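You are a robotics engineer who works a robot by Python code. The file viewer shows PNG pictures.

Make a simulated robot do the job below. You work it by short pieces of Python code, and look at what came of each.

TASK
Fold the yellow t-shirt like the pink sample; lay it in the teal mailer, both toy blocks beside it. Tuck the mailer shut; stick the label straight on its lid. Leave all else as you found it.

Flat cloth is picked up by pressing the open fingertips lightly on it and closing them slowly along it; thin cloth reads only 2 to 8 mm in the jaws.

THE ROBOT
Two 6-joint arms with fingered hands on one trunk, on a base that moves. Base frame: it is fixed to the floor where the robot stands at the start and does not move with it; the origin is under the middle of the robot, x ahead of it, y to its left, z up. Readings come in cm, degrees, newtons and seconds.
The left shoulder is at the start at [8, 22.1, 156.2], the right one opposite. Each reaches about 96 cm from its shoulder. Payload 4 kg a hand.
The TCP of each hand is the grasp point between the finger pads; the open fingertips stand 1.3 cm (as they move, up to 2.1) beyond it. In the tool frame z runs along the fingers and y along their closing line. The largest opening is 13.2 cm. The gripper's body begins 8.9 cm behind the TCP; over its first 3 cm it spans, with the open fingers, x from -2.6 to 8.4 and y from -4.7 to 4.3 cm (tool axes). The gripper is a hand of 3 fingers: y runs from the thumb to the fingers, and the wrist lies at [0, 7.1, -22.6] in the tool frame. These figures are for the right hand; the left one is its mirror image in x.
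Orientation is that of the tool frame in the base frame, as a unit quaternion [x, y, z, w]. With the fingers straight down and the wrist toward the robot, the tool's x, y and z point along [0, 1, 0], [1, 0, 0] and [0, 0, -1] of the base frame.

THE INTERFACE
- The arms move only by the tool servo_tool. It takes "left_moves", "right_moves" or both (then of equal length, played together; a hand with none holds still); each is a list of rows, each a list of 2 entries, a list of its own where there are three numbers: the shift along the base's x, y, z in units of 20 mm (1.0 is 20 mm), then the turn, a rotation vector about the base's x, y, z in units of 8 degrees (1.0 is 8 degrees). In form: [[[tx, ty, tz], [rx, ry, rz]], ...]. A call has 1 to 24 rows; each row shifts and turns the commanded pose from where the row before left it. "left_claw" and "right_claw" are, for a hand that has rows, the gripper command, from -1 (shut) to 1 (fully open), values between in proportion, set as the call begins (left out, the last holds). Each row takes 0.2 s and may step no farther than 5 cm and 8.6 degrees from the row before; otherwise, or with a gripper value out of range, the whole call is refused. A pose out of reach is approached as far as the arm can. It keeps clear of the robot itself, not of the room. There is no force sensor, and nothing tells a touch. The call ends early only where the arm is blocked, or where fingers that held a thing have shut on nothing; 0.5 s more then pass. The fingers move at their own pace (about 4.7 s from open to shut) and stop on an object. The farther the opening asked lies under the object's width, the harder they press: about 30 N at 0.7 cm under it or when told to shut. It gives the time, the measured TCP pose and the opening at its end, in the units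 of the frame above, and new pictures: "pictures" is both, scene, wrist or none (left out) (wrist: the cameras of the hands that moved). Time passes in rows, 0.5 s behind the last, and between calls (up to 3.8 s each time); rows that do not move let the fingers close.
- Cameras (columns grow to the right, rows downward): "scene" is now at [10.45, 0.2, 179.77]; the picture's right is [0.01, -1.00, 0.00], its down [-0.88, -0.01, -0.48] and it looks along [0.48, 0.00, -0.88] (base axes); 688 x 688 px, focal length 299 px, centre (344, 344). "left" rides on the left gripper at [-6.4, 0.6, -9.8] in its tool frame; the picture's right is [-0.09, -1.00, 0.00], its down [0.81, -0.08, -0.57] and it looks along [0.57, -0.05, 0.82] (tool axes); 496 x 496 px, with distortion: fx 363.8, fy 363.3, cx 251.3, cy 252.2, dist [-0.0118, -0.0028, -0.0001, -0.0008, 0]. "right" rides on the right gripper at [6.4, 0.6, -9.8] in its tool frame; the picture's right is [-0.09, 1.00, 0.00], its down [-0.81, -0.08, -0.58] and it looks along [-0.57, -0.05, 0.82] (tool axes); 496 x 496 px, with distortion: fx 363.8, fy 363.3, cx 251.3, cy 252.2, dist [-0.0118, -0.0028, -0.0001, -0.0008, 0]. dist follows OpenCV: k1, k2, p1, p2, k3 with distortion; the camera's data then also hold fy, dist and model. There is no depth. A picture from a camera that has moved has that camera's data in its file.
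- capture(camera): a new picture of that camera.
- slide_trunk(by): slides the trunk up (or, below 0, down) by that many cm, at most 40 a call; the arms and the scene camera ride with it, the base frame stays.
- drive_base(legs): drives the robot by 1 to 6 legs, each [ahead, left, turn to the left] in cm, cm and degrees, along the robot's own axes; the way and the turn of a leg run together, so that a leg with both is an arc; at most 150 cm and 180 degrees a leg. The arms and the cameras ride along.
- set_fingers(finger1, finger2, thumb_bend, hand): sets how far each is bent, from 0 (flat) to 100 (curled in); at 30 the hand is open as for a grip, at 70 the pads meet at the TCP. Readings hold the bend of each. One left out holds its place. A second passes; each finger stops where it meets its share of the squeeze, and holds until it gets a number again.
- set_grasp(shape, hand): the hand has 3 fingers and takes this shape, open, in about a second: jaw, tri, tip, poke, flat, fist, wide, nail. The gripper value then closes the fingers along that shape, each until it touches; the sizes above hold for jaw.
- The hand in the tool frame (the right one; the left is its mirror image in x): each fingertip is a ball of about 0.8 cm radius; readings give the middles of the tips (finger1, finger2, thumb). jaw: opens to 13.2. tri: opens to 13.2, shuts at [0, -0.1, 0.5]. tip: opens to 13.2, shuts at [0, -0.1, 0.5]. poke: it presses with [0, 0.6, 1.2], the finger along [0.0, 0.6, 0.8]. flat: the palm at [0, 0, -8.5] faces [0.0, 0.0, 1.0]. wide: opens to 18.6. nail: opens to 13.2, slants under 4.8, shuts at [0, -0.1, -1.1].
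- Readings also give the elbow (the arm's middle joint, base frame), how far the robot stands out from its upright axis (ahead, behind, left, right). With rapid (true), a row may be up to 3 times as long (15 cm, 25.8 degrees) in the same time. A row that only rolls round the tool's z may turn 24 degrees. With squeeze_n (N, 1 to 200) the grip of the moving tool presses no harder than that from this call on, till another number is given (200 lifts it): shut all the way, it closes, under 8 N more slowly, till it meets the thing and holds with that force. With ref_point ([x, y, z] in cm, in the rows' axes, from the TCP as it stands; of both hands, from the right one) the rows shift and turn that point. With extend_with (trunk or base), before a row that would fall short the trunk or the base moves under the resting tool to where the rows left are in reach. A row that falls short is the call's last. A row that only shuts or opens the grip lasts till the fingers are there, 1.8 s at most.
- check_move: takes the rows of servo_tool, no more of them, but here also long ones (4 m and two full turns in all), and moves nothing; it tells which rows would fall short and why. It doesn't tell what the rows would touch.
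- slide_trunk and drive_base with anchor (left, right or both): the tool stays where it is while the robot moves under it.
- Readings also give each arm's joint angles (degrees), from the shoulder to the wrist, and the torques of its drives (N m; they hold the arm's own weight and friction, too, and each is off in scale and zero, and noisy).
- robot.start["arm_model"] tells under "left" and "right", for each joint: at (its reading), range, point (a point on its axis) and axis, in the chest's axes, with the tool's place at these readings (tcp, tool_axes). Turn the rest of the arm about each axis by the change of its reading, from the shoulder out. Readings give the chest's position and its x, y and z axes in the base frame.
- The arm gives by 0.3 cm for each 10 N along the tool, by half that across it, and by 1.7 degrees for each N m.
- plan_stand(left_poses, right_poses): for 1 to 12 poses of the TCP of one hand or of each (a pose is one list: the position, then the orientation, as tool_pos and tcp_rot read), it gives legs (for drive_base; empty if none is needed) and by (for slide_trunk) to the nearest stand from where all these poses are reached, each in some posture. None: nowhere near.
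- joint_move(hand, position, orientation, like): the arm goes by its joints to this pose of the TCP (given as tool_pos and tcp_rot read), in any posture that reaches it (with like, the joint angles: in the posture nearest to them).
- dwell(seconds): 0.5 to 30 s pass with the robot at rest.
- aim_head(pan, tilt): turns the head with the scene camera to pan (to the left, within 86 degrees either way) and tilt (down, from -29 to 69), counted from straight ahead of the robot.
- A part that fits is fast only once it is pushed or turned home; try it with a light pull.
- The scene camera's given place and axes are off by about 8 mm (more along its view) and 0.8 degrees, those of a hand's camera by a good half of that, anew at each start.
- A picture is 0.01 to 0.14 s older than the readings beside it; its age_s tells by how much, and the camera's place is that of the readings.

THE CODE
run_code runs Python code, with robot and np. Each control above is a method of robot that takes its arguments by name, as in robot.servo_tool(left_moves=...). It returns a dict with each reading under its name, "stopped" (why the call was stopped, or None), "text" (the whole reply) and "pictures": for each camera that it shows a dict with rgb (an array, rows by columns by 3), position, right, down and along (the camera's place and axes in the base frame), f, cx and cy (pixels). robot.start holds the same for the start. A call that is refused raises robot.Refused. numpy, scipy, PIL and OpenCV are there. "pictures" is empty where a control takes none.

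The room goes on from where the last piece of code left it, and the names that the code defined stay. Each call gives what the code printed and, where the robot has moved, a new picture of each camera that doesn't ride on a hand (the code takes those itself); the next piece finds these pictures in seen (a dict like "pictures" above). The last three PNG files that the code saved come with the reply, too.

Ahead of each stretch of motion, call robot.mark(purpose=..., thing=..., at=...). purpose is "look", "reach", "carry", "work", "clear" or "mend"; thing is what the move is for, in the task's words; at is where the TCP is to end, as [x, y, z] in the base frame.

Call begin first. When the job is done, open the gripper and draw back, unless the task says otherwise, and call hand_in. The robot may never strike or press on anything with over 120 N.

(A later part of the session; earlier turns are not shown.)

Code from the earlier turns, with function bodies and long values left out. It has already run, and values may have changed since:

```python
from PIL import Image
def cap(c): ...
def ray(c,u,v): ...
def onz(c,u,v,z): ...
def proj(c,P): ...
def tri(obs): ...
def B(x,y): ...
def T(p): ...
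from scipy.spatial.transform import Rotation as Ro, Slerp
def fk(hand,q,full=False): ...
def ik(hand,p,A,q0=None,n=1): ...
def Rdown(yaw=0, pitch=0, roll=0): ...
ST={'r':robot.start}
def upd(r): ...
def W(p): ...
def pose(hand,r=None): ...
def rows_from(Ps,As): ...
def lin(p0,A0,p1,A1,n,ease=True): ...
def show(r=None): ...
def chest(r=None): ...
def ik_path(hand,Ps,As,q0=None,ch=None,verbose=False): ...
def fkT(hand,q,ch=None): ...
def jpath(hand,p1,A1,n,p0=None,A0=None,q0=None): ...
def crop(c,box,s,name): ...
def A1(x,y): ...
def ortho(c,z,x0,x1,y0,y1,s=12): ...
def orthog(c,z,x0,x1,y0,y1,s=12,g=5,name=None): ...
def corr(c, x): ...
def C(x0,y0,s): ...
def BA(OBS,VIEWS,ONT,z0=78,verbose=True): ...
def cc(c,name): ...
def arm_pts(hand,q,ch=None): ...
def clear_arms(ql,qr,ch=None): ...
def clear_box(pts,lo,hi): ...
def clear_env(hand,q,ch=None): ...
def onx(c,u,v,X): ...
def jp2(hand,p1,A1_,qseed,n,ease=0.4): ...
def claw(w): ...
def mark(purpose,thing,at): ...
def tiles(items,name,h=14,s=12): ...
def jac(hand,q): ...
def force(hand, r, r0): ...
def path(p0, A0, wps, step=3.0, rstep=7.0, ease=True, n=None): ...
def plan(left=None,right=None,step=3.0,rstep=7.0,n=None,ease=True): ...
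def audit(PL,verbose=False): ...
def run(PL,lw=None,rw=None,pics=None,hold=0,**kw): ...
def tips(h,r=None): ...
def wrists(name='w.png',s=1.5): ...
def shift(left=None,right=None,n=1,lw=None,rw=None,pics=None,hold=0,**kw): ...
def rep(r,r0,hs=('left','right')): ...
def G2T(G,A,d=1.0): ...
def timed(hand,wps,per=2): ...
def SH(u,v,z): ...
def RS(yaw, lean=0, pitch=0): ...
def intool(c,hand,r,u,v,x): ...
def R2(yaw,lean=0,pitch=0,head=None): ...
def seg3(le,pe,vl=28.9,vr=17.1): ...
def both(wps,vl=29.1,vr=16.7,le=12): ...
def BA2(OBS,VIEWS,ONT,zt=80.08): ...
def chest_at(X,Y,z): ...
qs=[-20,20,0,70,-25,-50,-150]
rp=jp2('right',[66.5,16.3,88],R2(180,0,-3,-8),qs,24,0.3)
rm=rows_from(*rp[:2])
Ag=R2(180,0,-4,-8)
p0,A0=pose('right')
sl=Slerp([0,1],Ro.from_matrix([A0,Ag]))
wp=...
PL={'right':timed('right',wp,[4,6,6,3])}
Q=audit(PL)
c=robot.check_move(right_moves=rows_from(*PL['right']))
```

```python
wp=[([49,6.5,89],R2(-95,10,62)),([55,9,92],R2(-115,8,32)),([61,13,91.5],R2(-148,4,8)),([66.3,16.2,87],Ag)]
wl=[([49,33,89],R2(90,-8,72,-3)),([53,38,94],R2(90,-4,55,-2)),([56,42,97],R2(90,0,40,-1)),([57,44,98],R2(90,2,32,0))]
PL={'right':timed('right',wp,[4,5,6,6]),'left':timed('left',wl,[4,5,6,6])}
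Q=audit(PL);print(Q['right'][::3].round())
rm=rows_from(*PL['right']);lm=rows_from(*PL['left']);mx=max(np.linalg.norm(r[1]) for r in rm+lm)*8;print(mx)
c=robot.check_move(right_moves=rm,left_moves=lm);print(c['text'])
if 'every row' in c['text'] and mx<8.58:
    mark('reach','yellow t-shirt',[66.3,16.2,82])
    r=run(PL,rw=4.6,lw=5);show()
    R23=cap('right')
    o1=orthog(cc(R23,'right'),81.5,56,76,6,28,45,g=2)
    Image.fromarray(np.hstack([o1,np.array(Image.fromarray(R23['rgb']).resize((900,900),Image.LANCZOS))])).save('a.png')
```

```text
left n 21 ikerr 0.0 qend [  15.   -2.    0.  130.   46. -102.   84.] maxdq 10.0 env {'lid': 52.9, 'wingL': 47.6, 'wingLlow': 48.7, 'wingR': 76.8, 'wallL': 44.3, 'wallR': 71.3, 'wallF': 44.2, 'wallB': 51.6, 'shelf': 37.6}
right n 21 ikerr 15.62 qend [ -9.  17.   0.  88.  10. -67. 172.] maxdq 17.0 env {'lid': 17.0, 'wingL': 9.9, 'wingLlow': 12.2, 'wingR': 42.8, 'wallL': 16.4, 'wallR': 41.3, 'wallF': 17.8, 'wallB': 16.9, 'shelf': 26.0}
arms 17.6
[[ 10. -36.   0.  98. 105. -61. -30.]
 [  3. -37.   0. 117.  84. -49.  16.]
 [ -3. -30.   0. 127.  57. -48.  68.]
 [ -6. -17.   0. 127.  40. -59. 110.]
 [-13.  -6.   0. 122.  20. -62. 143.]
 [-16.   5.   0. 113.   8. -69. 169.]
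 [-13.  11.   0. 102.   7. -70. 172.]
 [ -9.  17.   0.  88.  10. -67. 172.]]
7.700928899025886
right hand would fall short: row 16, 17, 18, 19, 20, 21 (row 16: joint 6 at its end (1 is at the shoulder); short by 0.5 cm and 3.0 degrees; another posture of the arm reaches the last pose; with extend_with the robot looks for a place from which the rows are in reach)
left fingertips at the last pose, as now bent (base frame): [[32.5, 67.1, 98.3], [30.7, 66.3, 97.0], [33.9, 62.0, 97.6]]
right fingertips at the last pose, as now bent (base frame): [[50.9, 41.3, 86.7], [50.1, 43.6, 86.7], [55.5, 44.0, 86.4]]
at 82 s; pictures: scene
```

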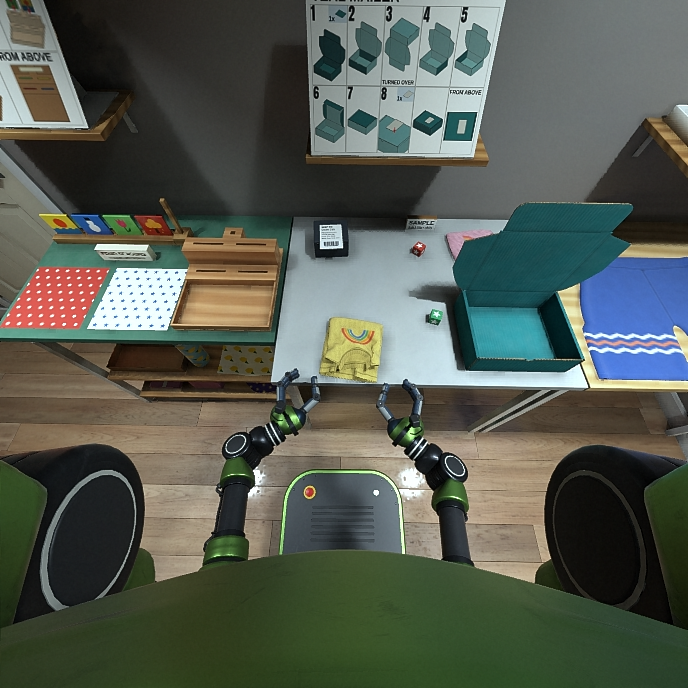

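```python
n=30
rp=jp2('right',[66.3,16.2,87],Ag,qs,n,0.15)
Pp=timed('right',[([47.5,9,89],A0),([52,15,91.5],A0),([60,17.5,90.5],A0),([66.3,16.2,87],A0)],[6,8,9,7])[0]
PL={'right':(Pp,rp[1]),'left':timed('left',wl,[6,8,9,7])}
Q=audit(PL);print(Q['right'][::3].round())
print('lowest',min((arm_pts('right',q)[:,2]-arm_pts('right',q)[:,3])[arm_pts('right',q)[:,0]>44].min() for q in Q['right']))
rm=rows_from(*PL['right']);lm=rows_from(*PL['left']);mx=max(np.linalg.norm(r[1]) for r in rm+lm)*8;print(mx)
c=robot.check_move(right_moves=rm[:24],left_moves=lm[:24]);print(c['text'])
```

```text
left n 30 ikerr 0.0 qend [  15.   -2.    0.  130.   46. -102.   84.] maxdq 6.0 env {'lid': 52.9, 'wingL': 47.6, 'wingLlow': 48.7, 'wingR': 76.8, 'wallL': 44.3, 'wallR': 71.3, 'wallF': 44.2, 'wallB': 51.6, 'shelf': 37.6}
right n 30 ikerr 0.0 qend [ -22.   20.    0.   87.  -18.  -76. -150.] maxdq 6.0 env {'lid': 19.3, 'wingL': 14.8, 'wingLlow': 19.2, 'wingR': 39.3, 'wallL': 8.9, 'wallR': 31.6, 'wallF': 8.8, 'wallB': 23.8, 'shelf': 26.5}
arms 17.6
[[  10.  -36.    0.   98.  105.  -61.  -30.]
 [  17.  -33.    0.  101.   90.  -71.  -38.]
 [  19.  -28.    0.  102.   78.  -78.  -51.]
 [  16.  -22.    0.  103.   67.  -81.  -64.]
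 [  11.  -15.    0.  105.   55.  -84.  -76.]
 [   6.   -7.    0.  105.   44.  -87.  -90.]
 [   1.    1.    0.  104.   32.  -88. -103.]
 [  -6.    9.    0.  101.   19.  -89. -117.]
 [ -12.   14.    0.   98.    7.  -87. -130.]
 [ -18.   18.    0.   93.   -6.  -83. -142.]
 [ -22.   20.    0.   87.  -18.  -76. -150.]]
lowest 82.73061649109992
8.629703261134495
right hand would fall short: row 1, 2, 3, 4, 5, 6, 7, 8, 9, 10, 11, 12, 13, 14, 15, 16, 17, 18, 19, 20, 21, 22, 23, 24 (row 1: the arm would meet the robot's body; short by 0.7 cm and 5.0 degrees; another posture of the arm reaches the last pose; with extend_with the robot looks for a place from which the rows are in reach)
left fingertips at the last pose, as now bent (base frame): [[32.6, 65.3, 97.6], [30.9, 64.5, 96.1], [33.8, 60.1, 96.9]]
right fingertips at the last pose, as now bent (base frame): [[44.9, 41.0, 90.4], [45.1, 43.2, 91.4], [49.8, 42.4, 88.7]]
at 82 s; pictures: scene
```

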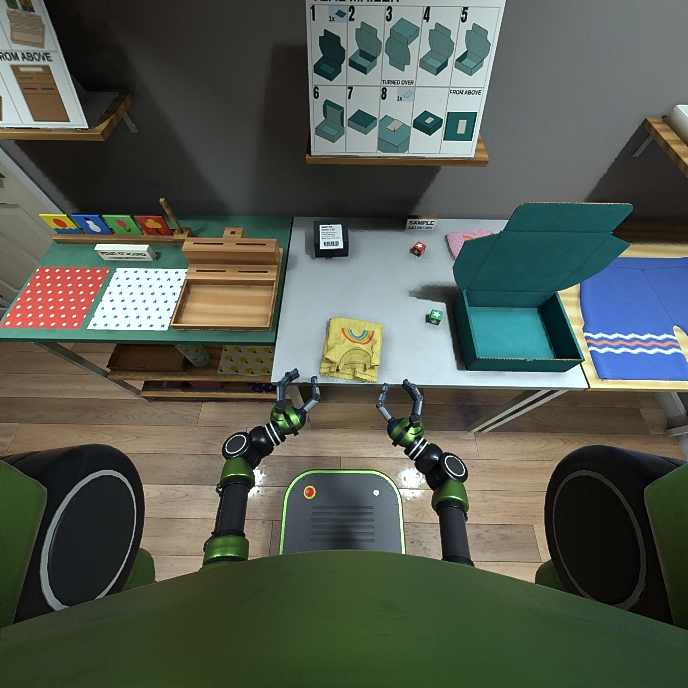

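```python
n=32
rp=jp2('right',[66.3,16.2,87],Ag,qs,n,0.1)
Pp=np.array(rp[0]);s=np.linspace(0,1,n+1)
Pp[:,2]=np.interp(s,[0,.1,.25,.5,.75,.9,1],[Pp[0,2],86.3,88.5,90,89.6,88.3,87])
PL={'right':(list(Pp),rp[1]),'left':timed('left',wl,[7,8,9,8])}
Q=audit(PL);print(Q['right'][::4].round());print(Pp[::4])
rm=rows_from(*PL['right']);lm=rows_from(*PL['left']);mx=max(np.linalg.norm(r[1]) for r in rm+lm)*8;print(mx)
c=robot.check_move(right_moves=rm[:24],left_moves=lm[:24]);print(c['text'])
if 'every row' in c['text'] and mx<8.58:
    mark('reach','yellow t-shirt',[66.3,16.2,82])
    r=run(PL,rw=4.6,lw=5);show()
    R23=cap('right')
    o1=orthog(cc(R23,'right'),81.5,56,76,6,28,45,g=2)
    Image.fromarray(np.hstack([o1,np.array(Image.fromarray(R23['rgb']).resize((900,900),Image.LANCZOS))])).save('a.png')
```

```text
left n 32 ikerr 0.0 qend [  15.   -2.    0.  130.   46. -102.   84.] maxdq 6.0 env {'lid': 52.9, 'wingL': 47.6, 'wingLlow': 48.7, 'wingR': 76.8, 'wallL': 44.3, 'wallR': 71.3, 'wallF': 44.2, 'wallB': 51.6, 'shelf': 37.6}
right n 32 ikerr 0.0 qend [ -22.   20.    0.   87.  -18.  -76. -150.] maxdq 5.0 env {'lid': 25.0, 'wingL': 18.7, 'wingLlow': 21.1, 'wingR': 46.0, 'wallL': 12.5, 'wallR': 37.0, 'wallF': 12.4, 'wallB': 25.8, 'shelf': 26.5}
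arms 12.0
[[  10.  -36.    0.   98.  105.  -61.  -30.]
 [   7.  -30.    0.   98.   90.  -63.  -43.]
 [   3.  -23.    0.  100.   74.  -66.  -55.]
 [  -1.  -16.    0.  101.   58.  -70.  -69.]
 [  -6.   -9.    0.  104.   41.  -77.  -82.]
 [ -10.   -0.    0.  104.   26.  -83.  -99.]
 [ -14.    9.    0.  102.   11.  -87. -118.]
 [ -18.   16.    0.   96.   -3.  -84. -137.]
 [ -22.   20.    0.   87.  -18.  -76. -150.]]
[[45.2   5.95 84.53]
 [48.16 10.31 86.67]
 [49.93 15.28 88.5 ]
 [50.78 19.67 89.25]
 [51.61 22.34 90.  ]
 [53.44 22.76 89.8 ]
 [56.82 21.26 89.6 ]
 [61.42 18.74 88.52]
 [66.3  16.2  87.  ]]
7.922296342108439
every row is in reach
left fingertips at the last pose, as now bent (base frame): [[32.5, 64.9, 97.4], [30.9, 64.1, 95.9], [33.8, 59.7, 96.7]]
right fingertips at the last pose, as now bent (base frame): [[39.5, 43.0, 90.1], [40.1, 45.0, 91.2], [44.3, 43.9, 87.9]]
t 90.8 base [ 6.31 19.89] 25.4 chest z 137.2
left [57.01 43.99 98.  ] z [ 0.53  0.03 -0.85] y [-0.01  1.    0.03] w 5.0 q [15.1, -3.1, 0.0, 130.7, 46.1, -102.5, 84.1]
right [66.37 16.3  87.04] z [-0.07  0.01 -1.  ] y [-0.99  0.13  0.08] w 4.52 q [-22.3, 19.9, 0.0, 88.0, -17.4, -76.5, -150.8]
at 91 s; pictures: scene, a.png
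```

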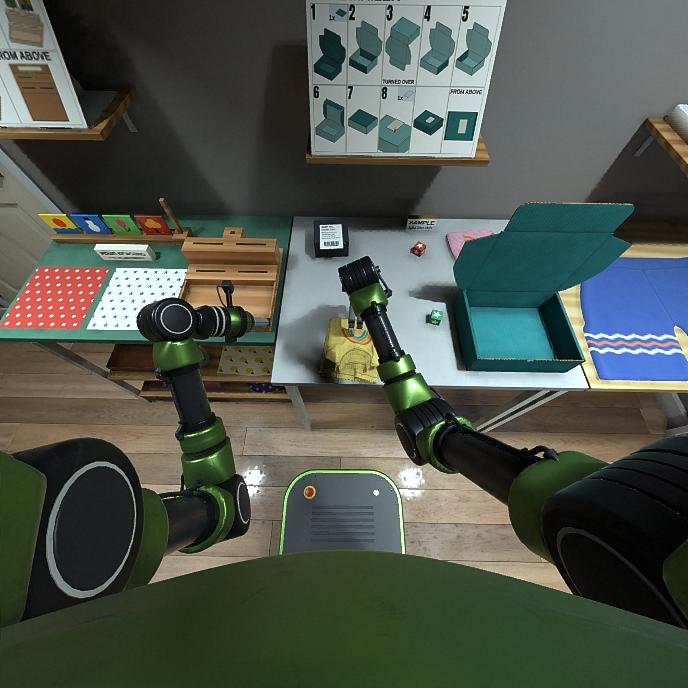

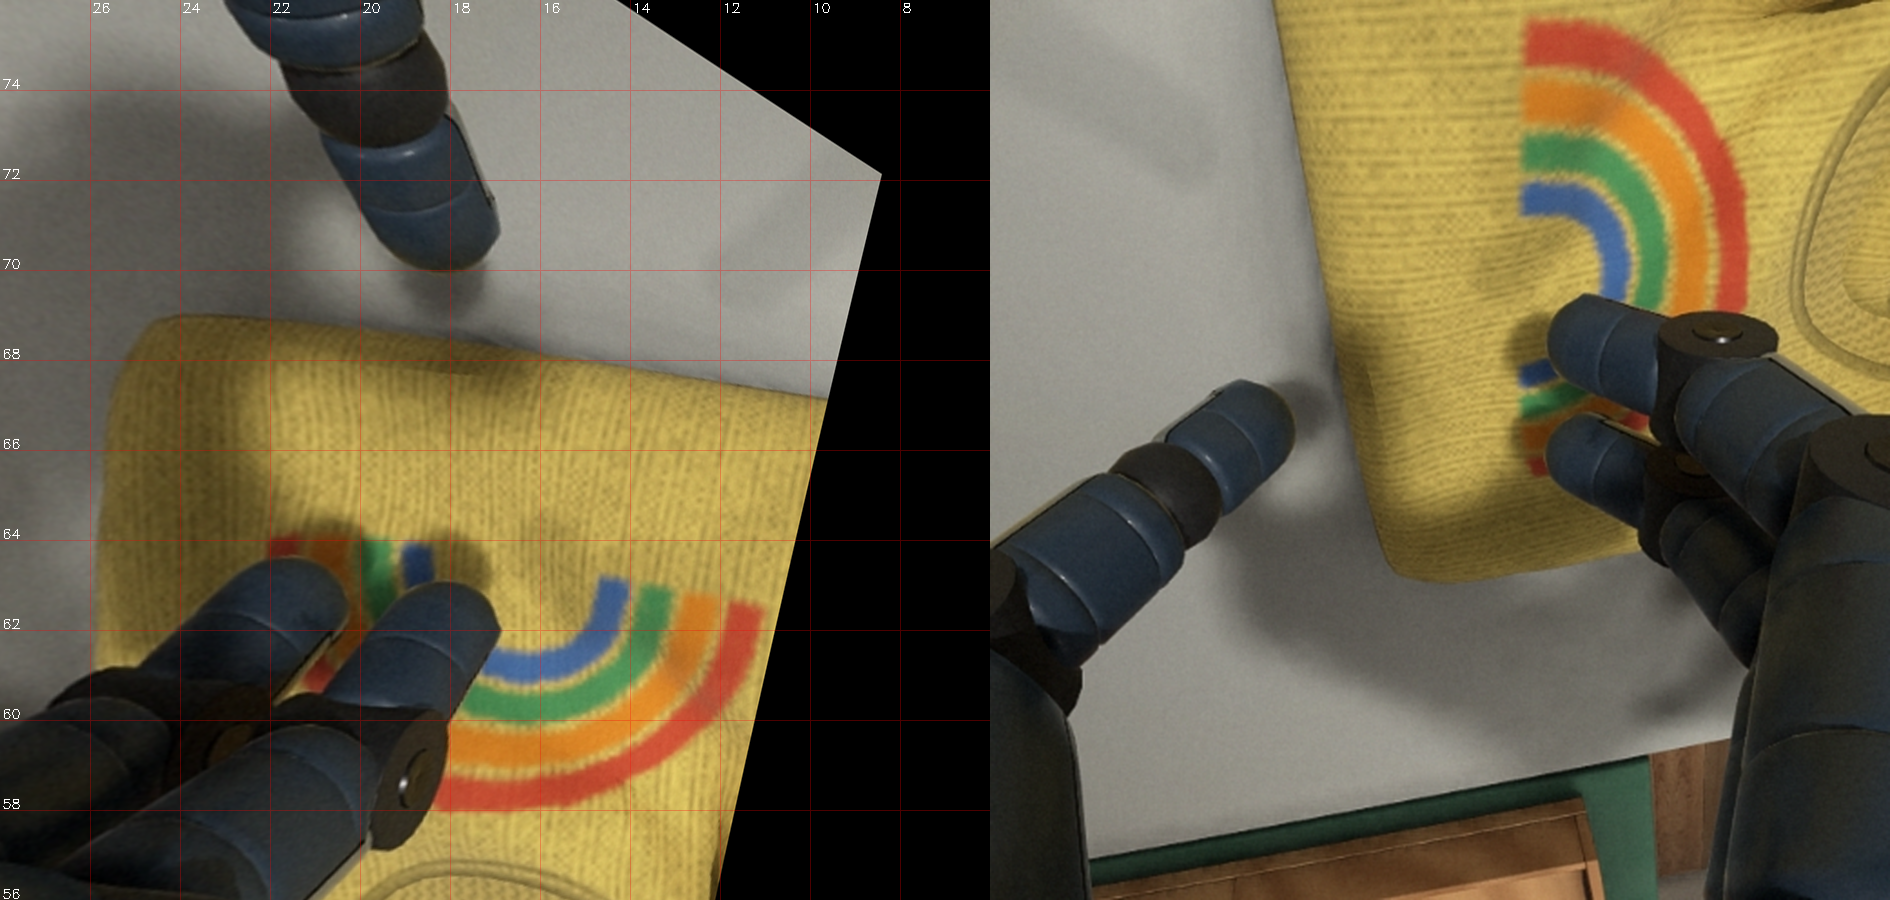

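```python
r0=ST['r']
PL={'right':timed('right',[([66.6,16.3,83.5],Ag),([66.55,16.3,81.75],Ag)],[3,4])}
r=run(PL,rw=3.8);rep(r,r0,['right'])
```

```text
right [66.57 16.28 81.99] F [-1.36 -0.06  6.31] bend [59.0, 58.0, 58.0] w 3.8 tipz [81.71 81.62 81.39]
at 93 s; pictures: scene
```

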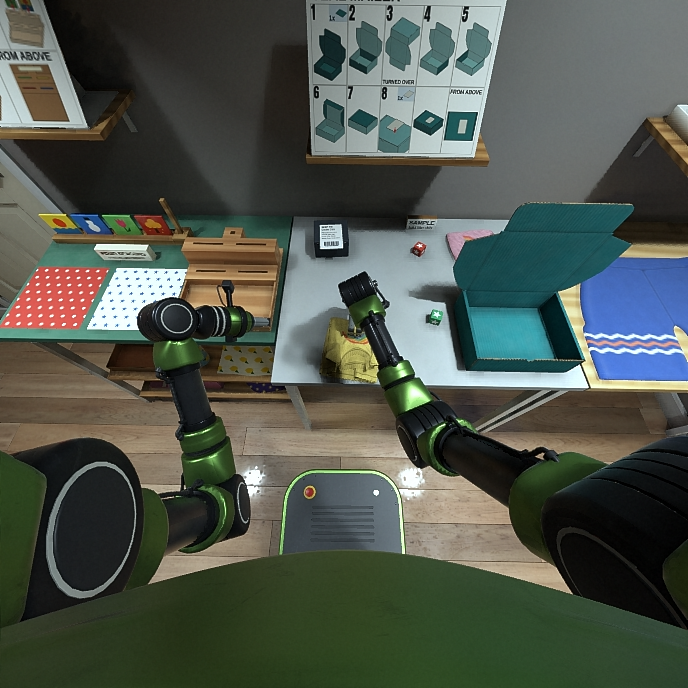

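```python
Ag2=R2(180,0,-10,-8)
Ub=np.array([np.cos(np.radians(-8)),np.sin(np.radians(-8)),0])
p=np.array([66.55,16.3,81.6])
PL={'right':timed('right',[(p-Ub*0.8-[0,0,.05],R2(180,0,-9,-8)),(p-Ub*1.5+[0,0,.0],Ag2)],[2,3])}
mark('work','yellow t-shirt',p-Ub*1.5)
r=run(PL,rw=0,hold=4,squeeze_n=14);rep(r,r0,['right'])
R24=cap('right');Image.fromarray(R24['rgb']).resize((992,992),Image.LANCZOS).save('a.png')
```

```text
right [65.11 16.55 81.84] F [-1.39 -0.57 11.72] bend [69.0, 68.0, 71.0] w 0.4 tipz [81.56 81.51 81.42]
at 96 s; pictures: scene, a.png
```

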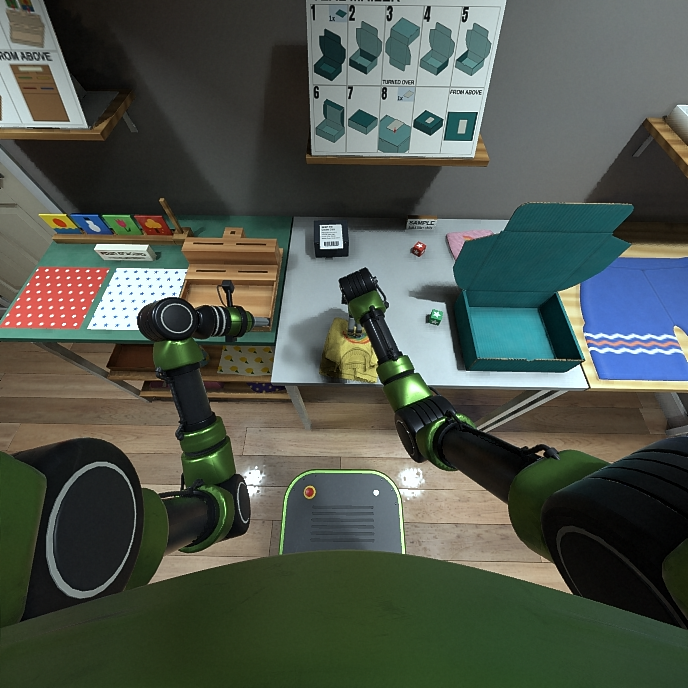

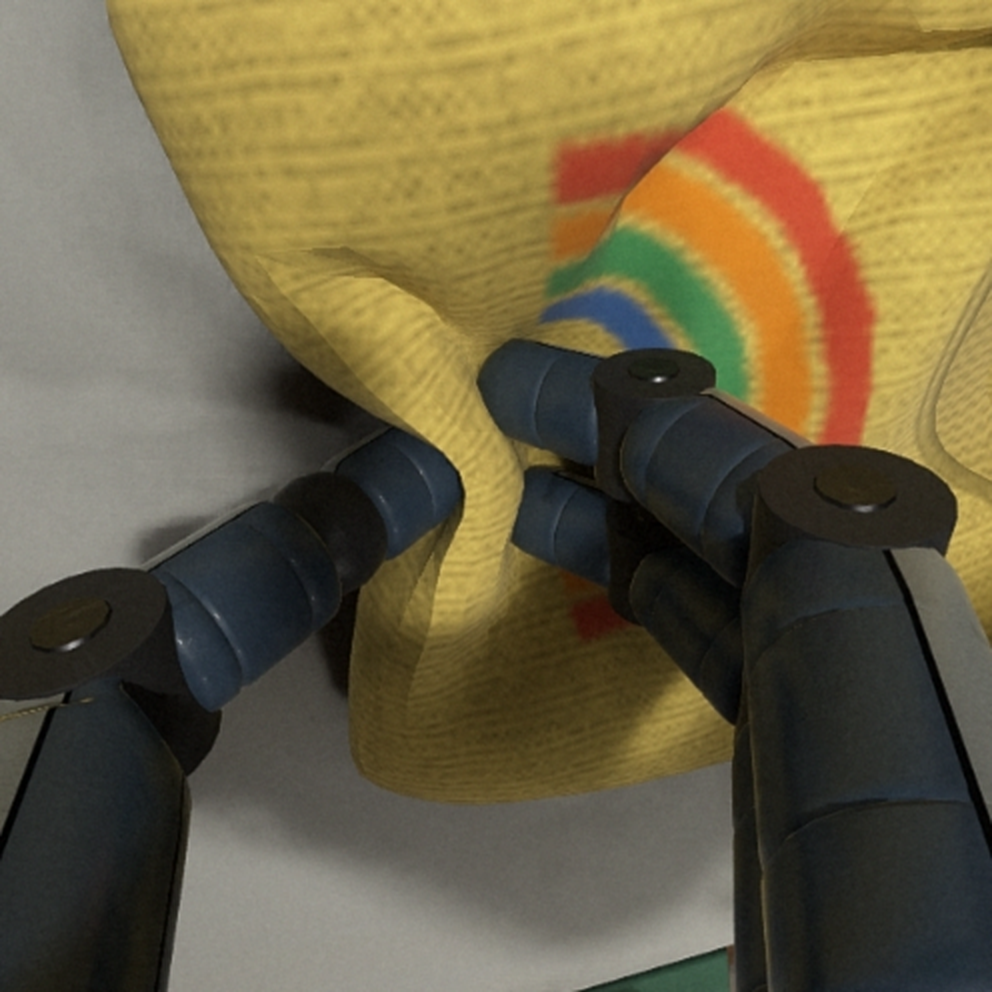

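```python
PL={'right':timed('right',[([64.8,16.5,85],R2(180,0,-8,-8)),([62.5,16.7,91],R2(180,0,-4,-6)),([56.5,17,97.5],R2(180,0,0,-3)),([50,17,101.5],R2(180,0,3,-1))],[4,4,4,5])}
audit(PL)
mark('carry','yellow t-shirt',[70,-32.8,83.5])
r=run(PL);show()
L25,R25=wrists()
crop(cap('scene'),(280,270,440,430),6,'b.png')
```

```text
right n 17 ikerr 0.0 qend [ -35.    7.    0.  132.  -24. -101. -157.] maxdq 5.0 env {'lid': 25.9, 'wingL': 19.1, 'wingLlow': 21.1, 'wingR': 51.2, 'wallL': 23.5, 'wallR': 48.7, 'wallF': 25.8, 'wallB': 24.8, 'shelf': 27.6}
arms 17.4
t 100.1 base [ 6.31 19.89] 25.4 chest z 137.2
left [57.07 43.97 98.  ] z [ 0.53  0.03 -0.85] y [-0.01  1.    0.03] w 5.0 q [15.1, -2.9, 0.0, 130.5, 46.1, -102.4, 84.2]
right [ 49.97  16.99 100.99] z [ 0.05  0.   -1.  ] y [-1.    0.02 -0.05] w 0.32 q [-35.2, 5.6, 0.0, 132.6, -24.0, -100.2, -156.4]
at 101 s; pictures: scene, w.png, b.png
```

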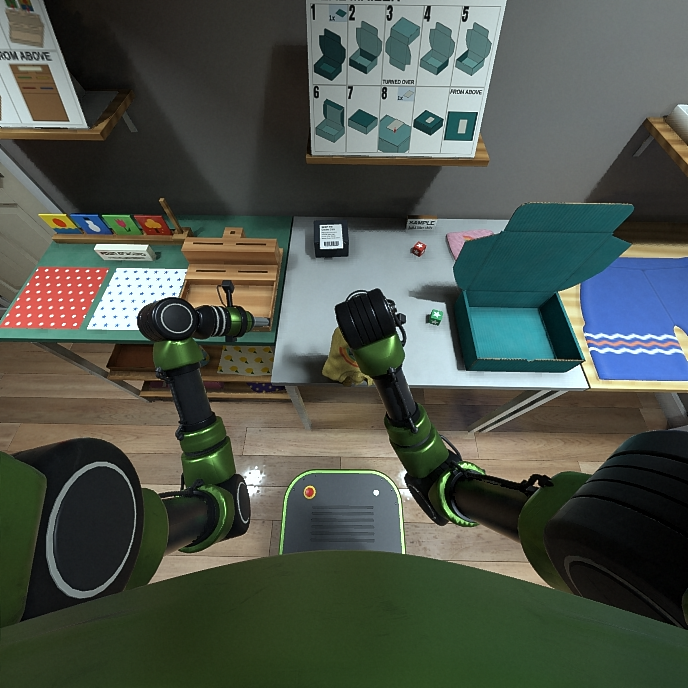

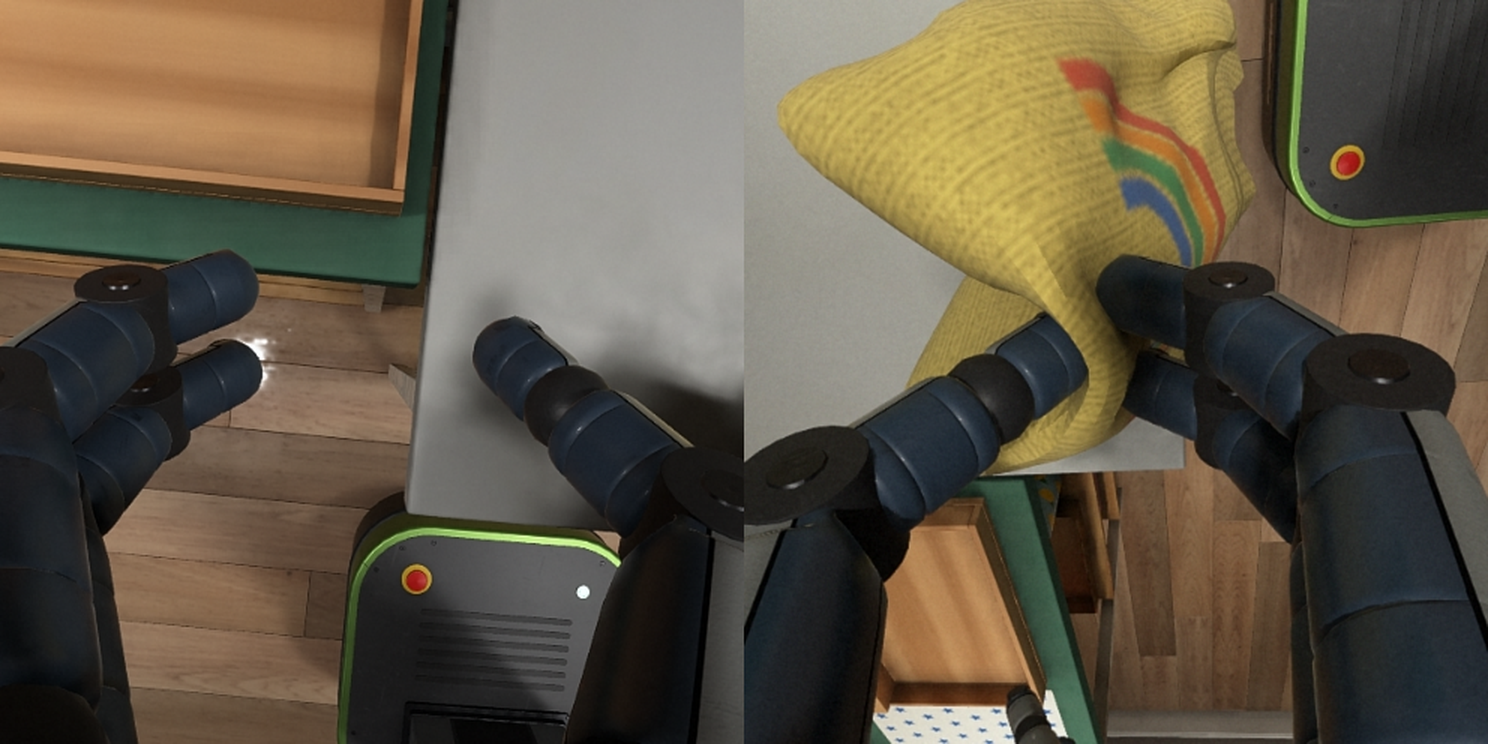

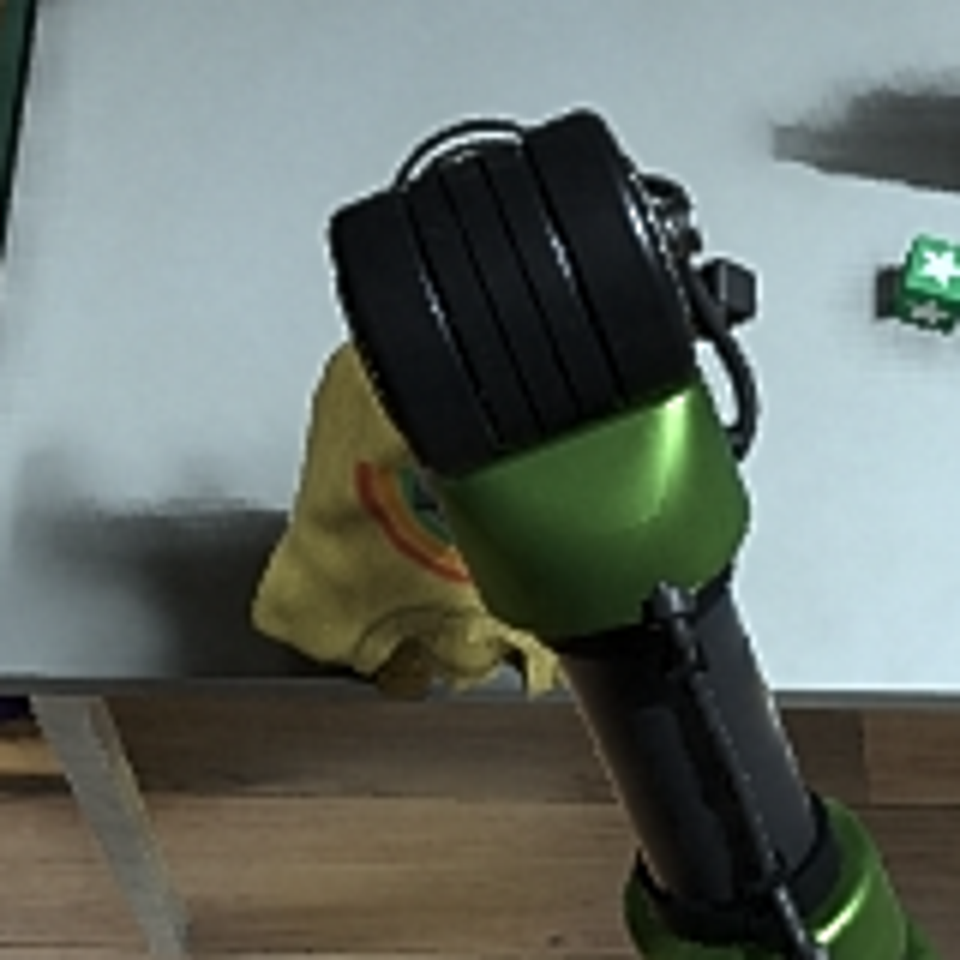

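```python
r=upd(robot.drive_base(legs=[[-6,-18,0],[0,-31.8,0]]));show()
L26,R26=wrists()
S26=r['pictures']['scene'];crop(S26,(220,170,470,420),5,'b.png')
```

```text
t 104.9 base [  0.74 -29.72] 25.1 chest z 137.2
left [50.89 -6.07 98.04] z [ 0.53  0.03 -0.85] y [-0.01  1.    0.03] w 5.0 q [15.1, -3.0, 0.0, 130.6, 46.1, -102.4, 84.1]
right [ 43.79 -33.06 100.99] z [ 0.05  0.   -1.  ] y [-1.    0.02 -0.05] w 0.32 q [-35.2, 5.6, 0.0, 132.6, -24.0, -100.2, -156.4]
at 106 s; pictures: scene, w.png, b.png
```

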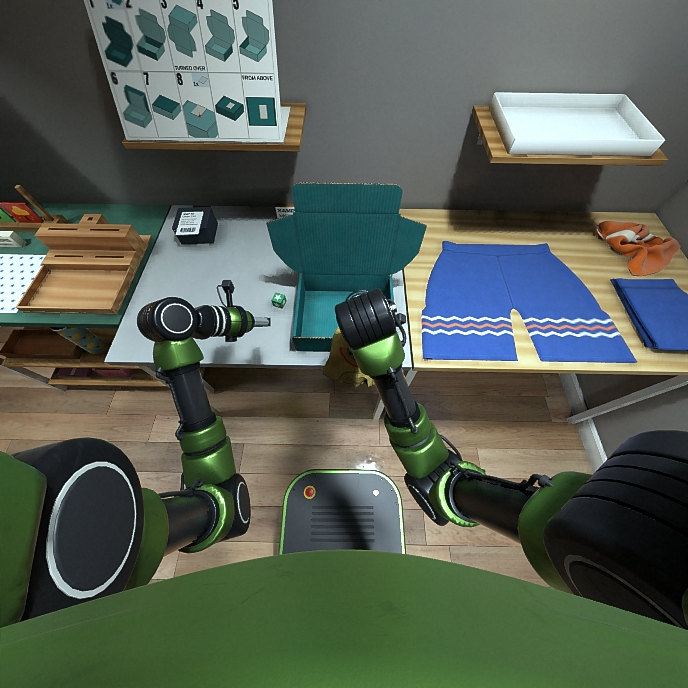

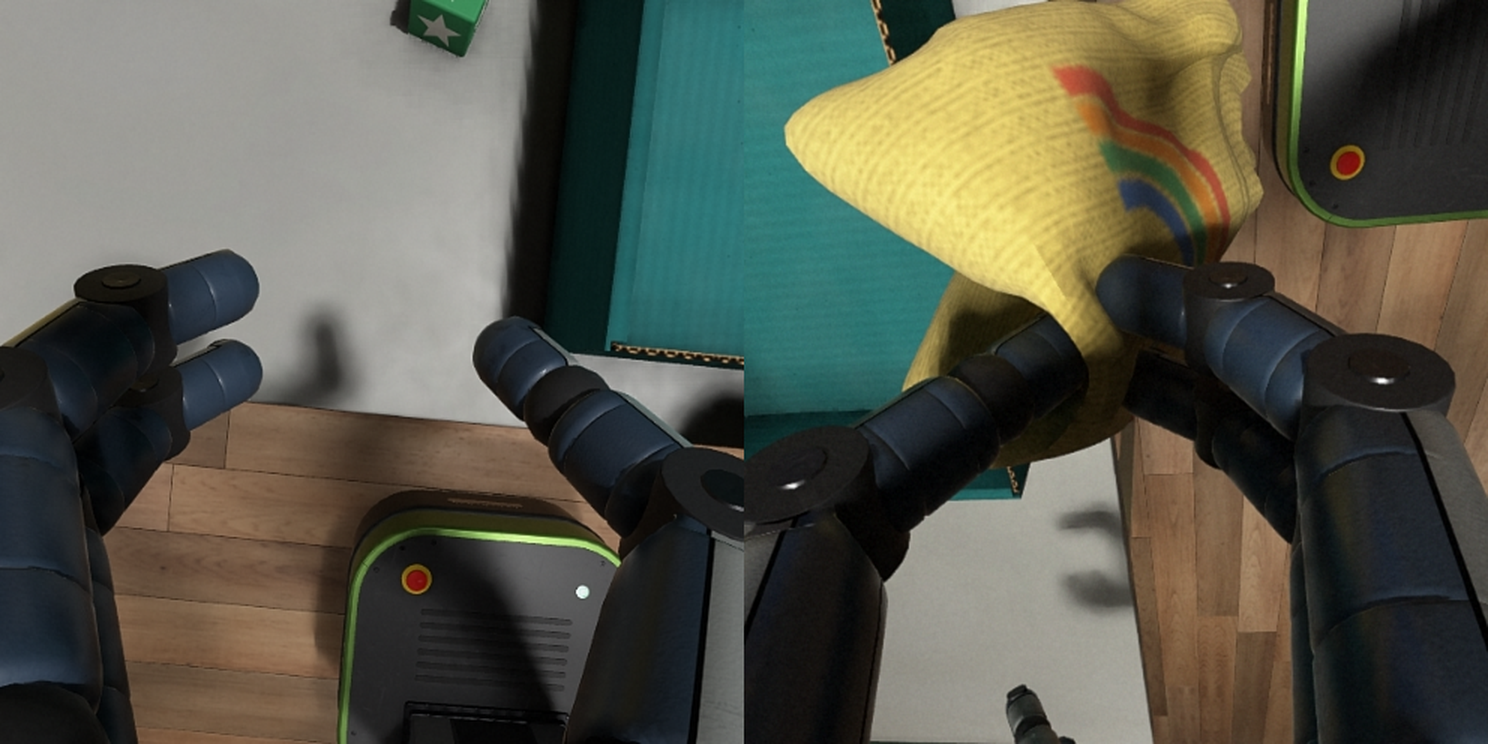

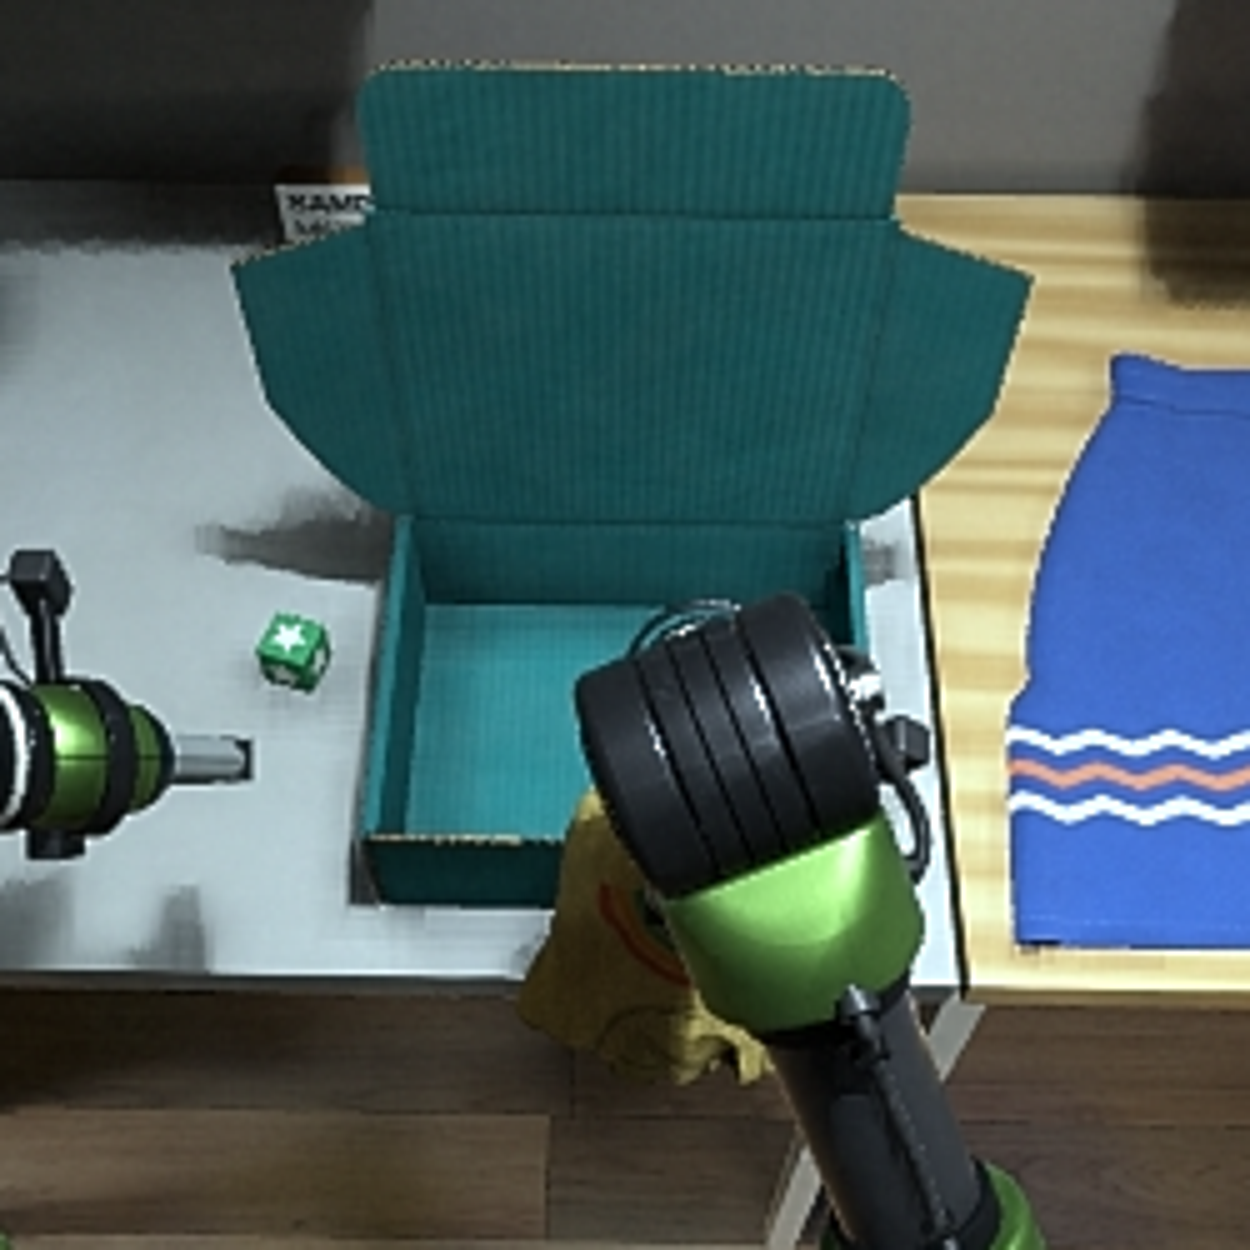

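```python
c26=cc(S26,'scene');cs=C(220,170,5)
print('FLt',T(onz(c26,*cs(364,838),88.27)),'BLt',T(onz(c26,*cs(395,515),88.27)),'BRt',T(onz(c26,*cs(861,522),88.27)),'FLb',T(onz(c26,*cs(382,903),80.1)))
print('left cam FLt',T(onz(cc(L26,'left'),608/1.5,353/1.5,88.27)),'right cam FLt',T(onz(cc(R26,'right'),(1023-744)/1.5,498/1.5,88.27)))
Yb=-32.9
PL={'right':timed('right',[([50,Yb,97],R2(180,0,6,-1)),([58,Yb,93.5],R2(180,0,12,-1)),([65,Yb,90.2],R2(180,0,18,-1)),([69.3,Yb,87.3],R2(180,0,22,-1))],[5,5,5,5])}
audit(PL)
r=run(PL);show()
L27,R27=wrists()
S27=cap('scene');crop(S27,(260,220,430,390),7,'b.png')
```

```text
FLt [ 51.79 -15.83  88.27] BLt [ 75.03 -15.73  88.27] BRt [ 74.66 -44.88  88.27] FLb [ 51.92 -15.66  80.1 ]
left cam FLt [ 51.74 -15.72  88.27] right cam FLt [ 51.7  -15.32  88.27]
right n 20 ikerr 0.0 qend [ -23.   19.    0.   82.  -30.  -45. -146.] maxdq 3.0 env {'lid': 2.0, 'wingL': 14.0, 'wingLlow': 14.3, 'wingR': 7.5, 'wallL': 13.9, 'wallR': 6.8, 'wallF': 5.2, 'wallB': 2.9, 'shelf': 32.0}
arms 16.5
t 110.5 base [  0.74 -29.72] 25.1 chest z 137.2
left [50.88 -5.99 98.02] z [ 0.53  0.03 -0.85] y [-0.01  1.    0.03] w 5.0 q [15.1, -3.0, 0.0, 130.7, 46.1, -102.5, 84.1]
right [ 69.27 -32.81  87.27] z [ 0.38 -0.01 -0.93] y [-0.93  0.02 -0.38] w 0.32 q [-23.1, 18.2, 0.0, 82.9, -30.4, -45.3, -145.9]
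at 111 s; pictures: scene, w.png, b.png
```

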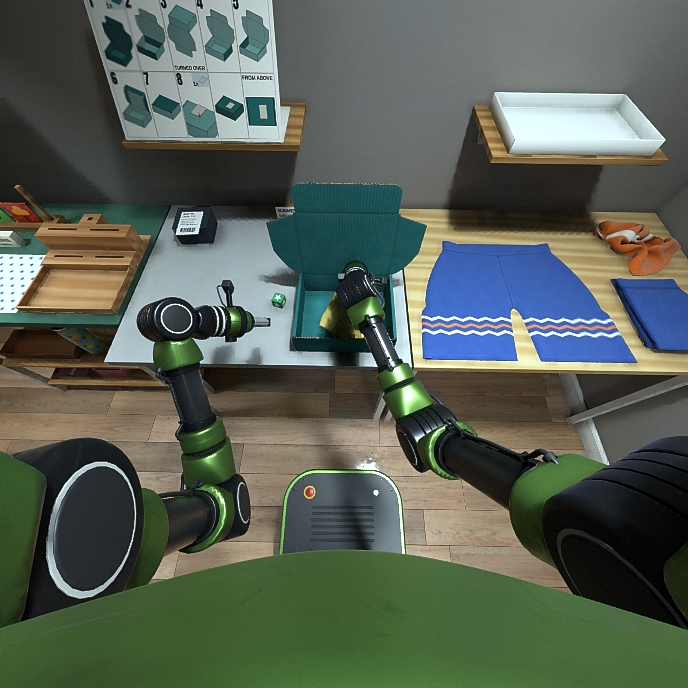

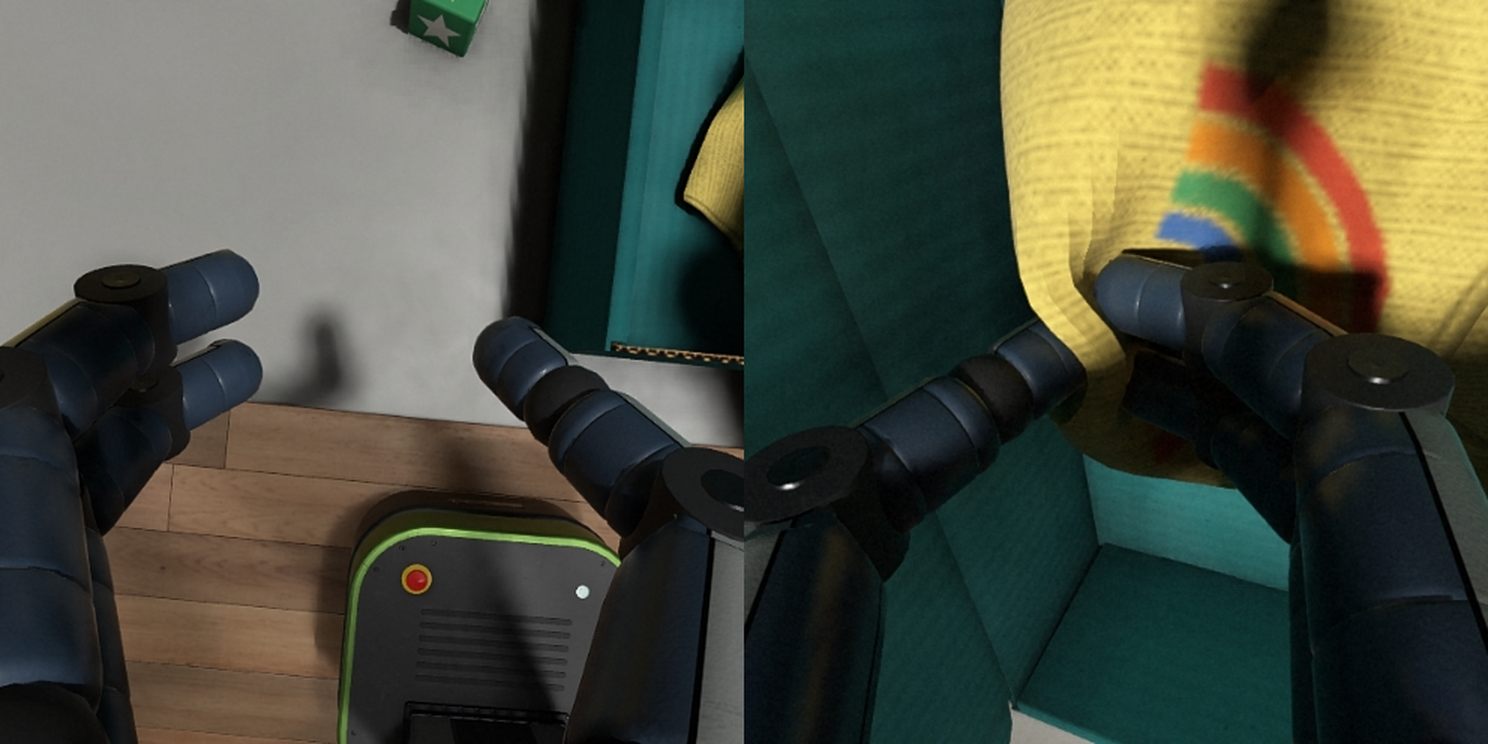

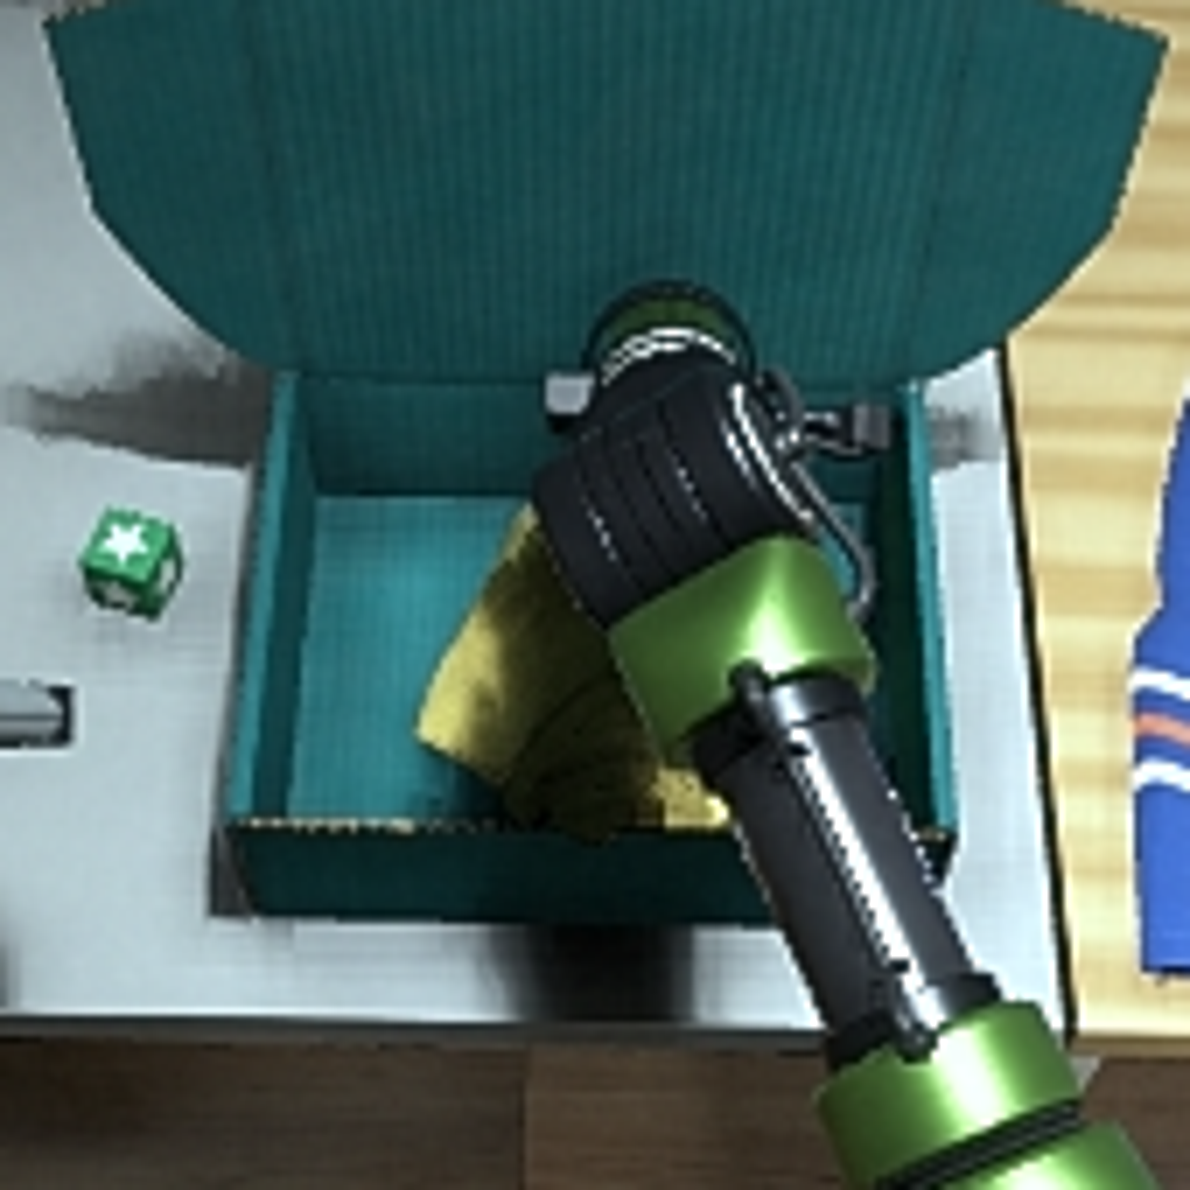

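```python
PL={'right':timed('right',[([70.2,Yb,85.3],R2(180,0,24,-1)),([70.5,Yb,83.2],R2(180,0,25,-1))],[4,5]),
    'left':timed('left',[([58,-7,97],R2(90,2,32,-5)),([63.5,-7.5,94],R2(90,3,32,-12))],[4,5])}
audit(PL)
r0=ST['r']
r=run(PL);show();rep(r,r0,['right'])
L28,R28=wrists()
S28=cap('scene');crop(S28,(260,220,430,390),7,'b.png')
```

```text
left n 9 ikerr 0.0 qend [ 11.  14.   0. 102.  47. -99.  71.] maxdq 3.0 env {'lid': 11.8, 'wingL': 8.4, 'wingLlow': 9.6, 'wingR': 33.8, 'wallL': 8.1, 'wallR': 32.6, 'wallF': 11.4, 'wallB': 12.6, 'shelf': 29.6}
right n 9 ikerr 0.0 qend [ -23.   19.    0.   73.  -39.  -36. -137.] maxdq 1.0 env {'lid': 1.1, 'wingL': 13.7, 'wingLlow': 13.7, 'wingR': 6.9, 'wallL': 12.7, 'wallR': 3.2, 'wallF': 6.6, 'wallB': 1.2, 'shelf': 32.0}
arms 15.0
t 112.8 base [  0.74 -29.72] 25.1 chest z 137.2
left [63.53 -7.53 94.01] z [ 0.53 -0.06 -0.85] y [0.18 0.98 0.04] w 5.0 q [10.9, 14.0, 0.0, 102.6, 46.7, -99.3, 71.6]
right [ 70.48 -32.86  83.27] z [ 0.42 -0.01 -0.91] y [-0.91  0.02 -0.42] w 0.32 q [-22.9, 18.7, 0.0, 74.4, -38.0, -36.6, -137.3]
right [ 70.48 -32.86  83.27] F [-0.1  -0.32  3.08] bend [70.0, 70.0, 71.0] w 0.32 tipz [82.5  82.51 83.19]
at 113 s; pictures: scene, w.png, b.png
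```

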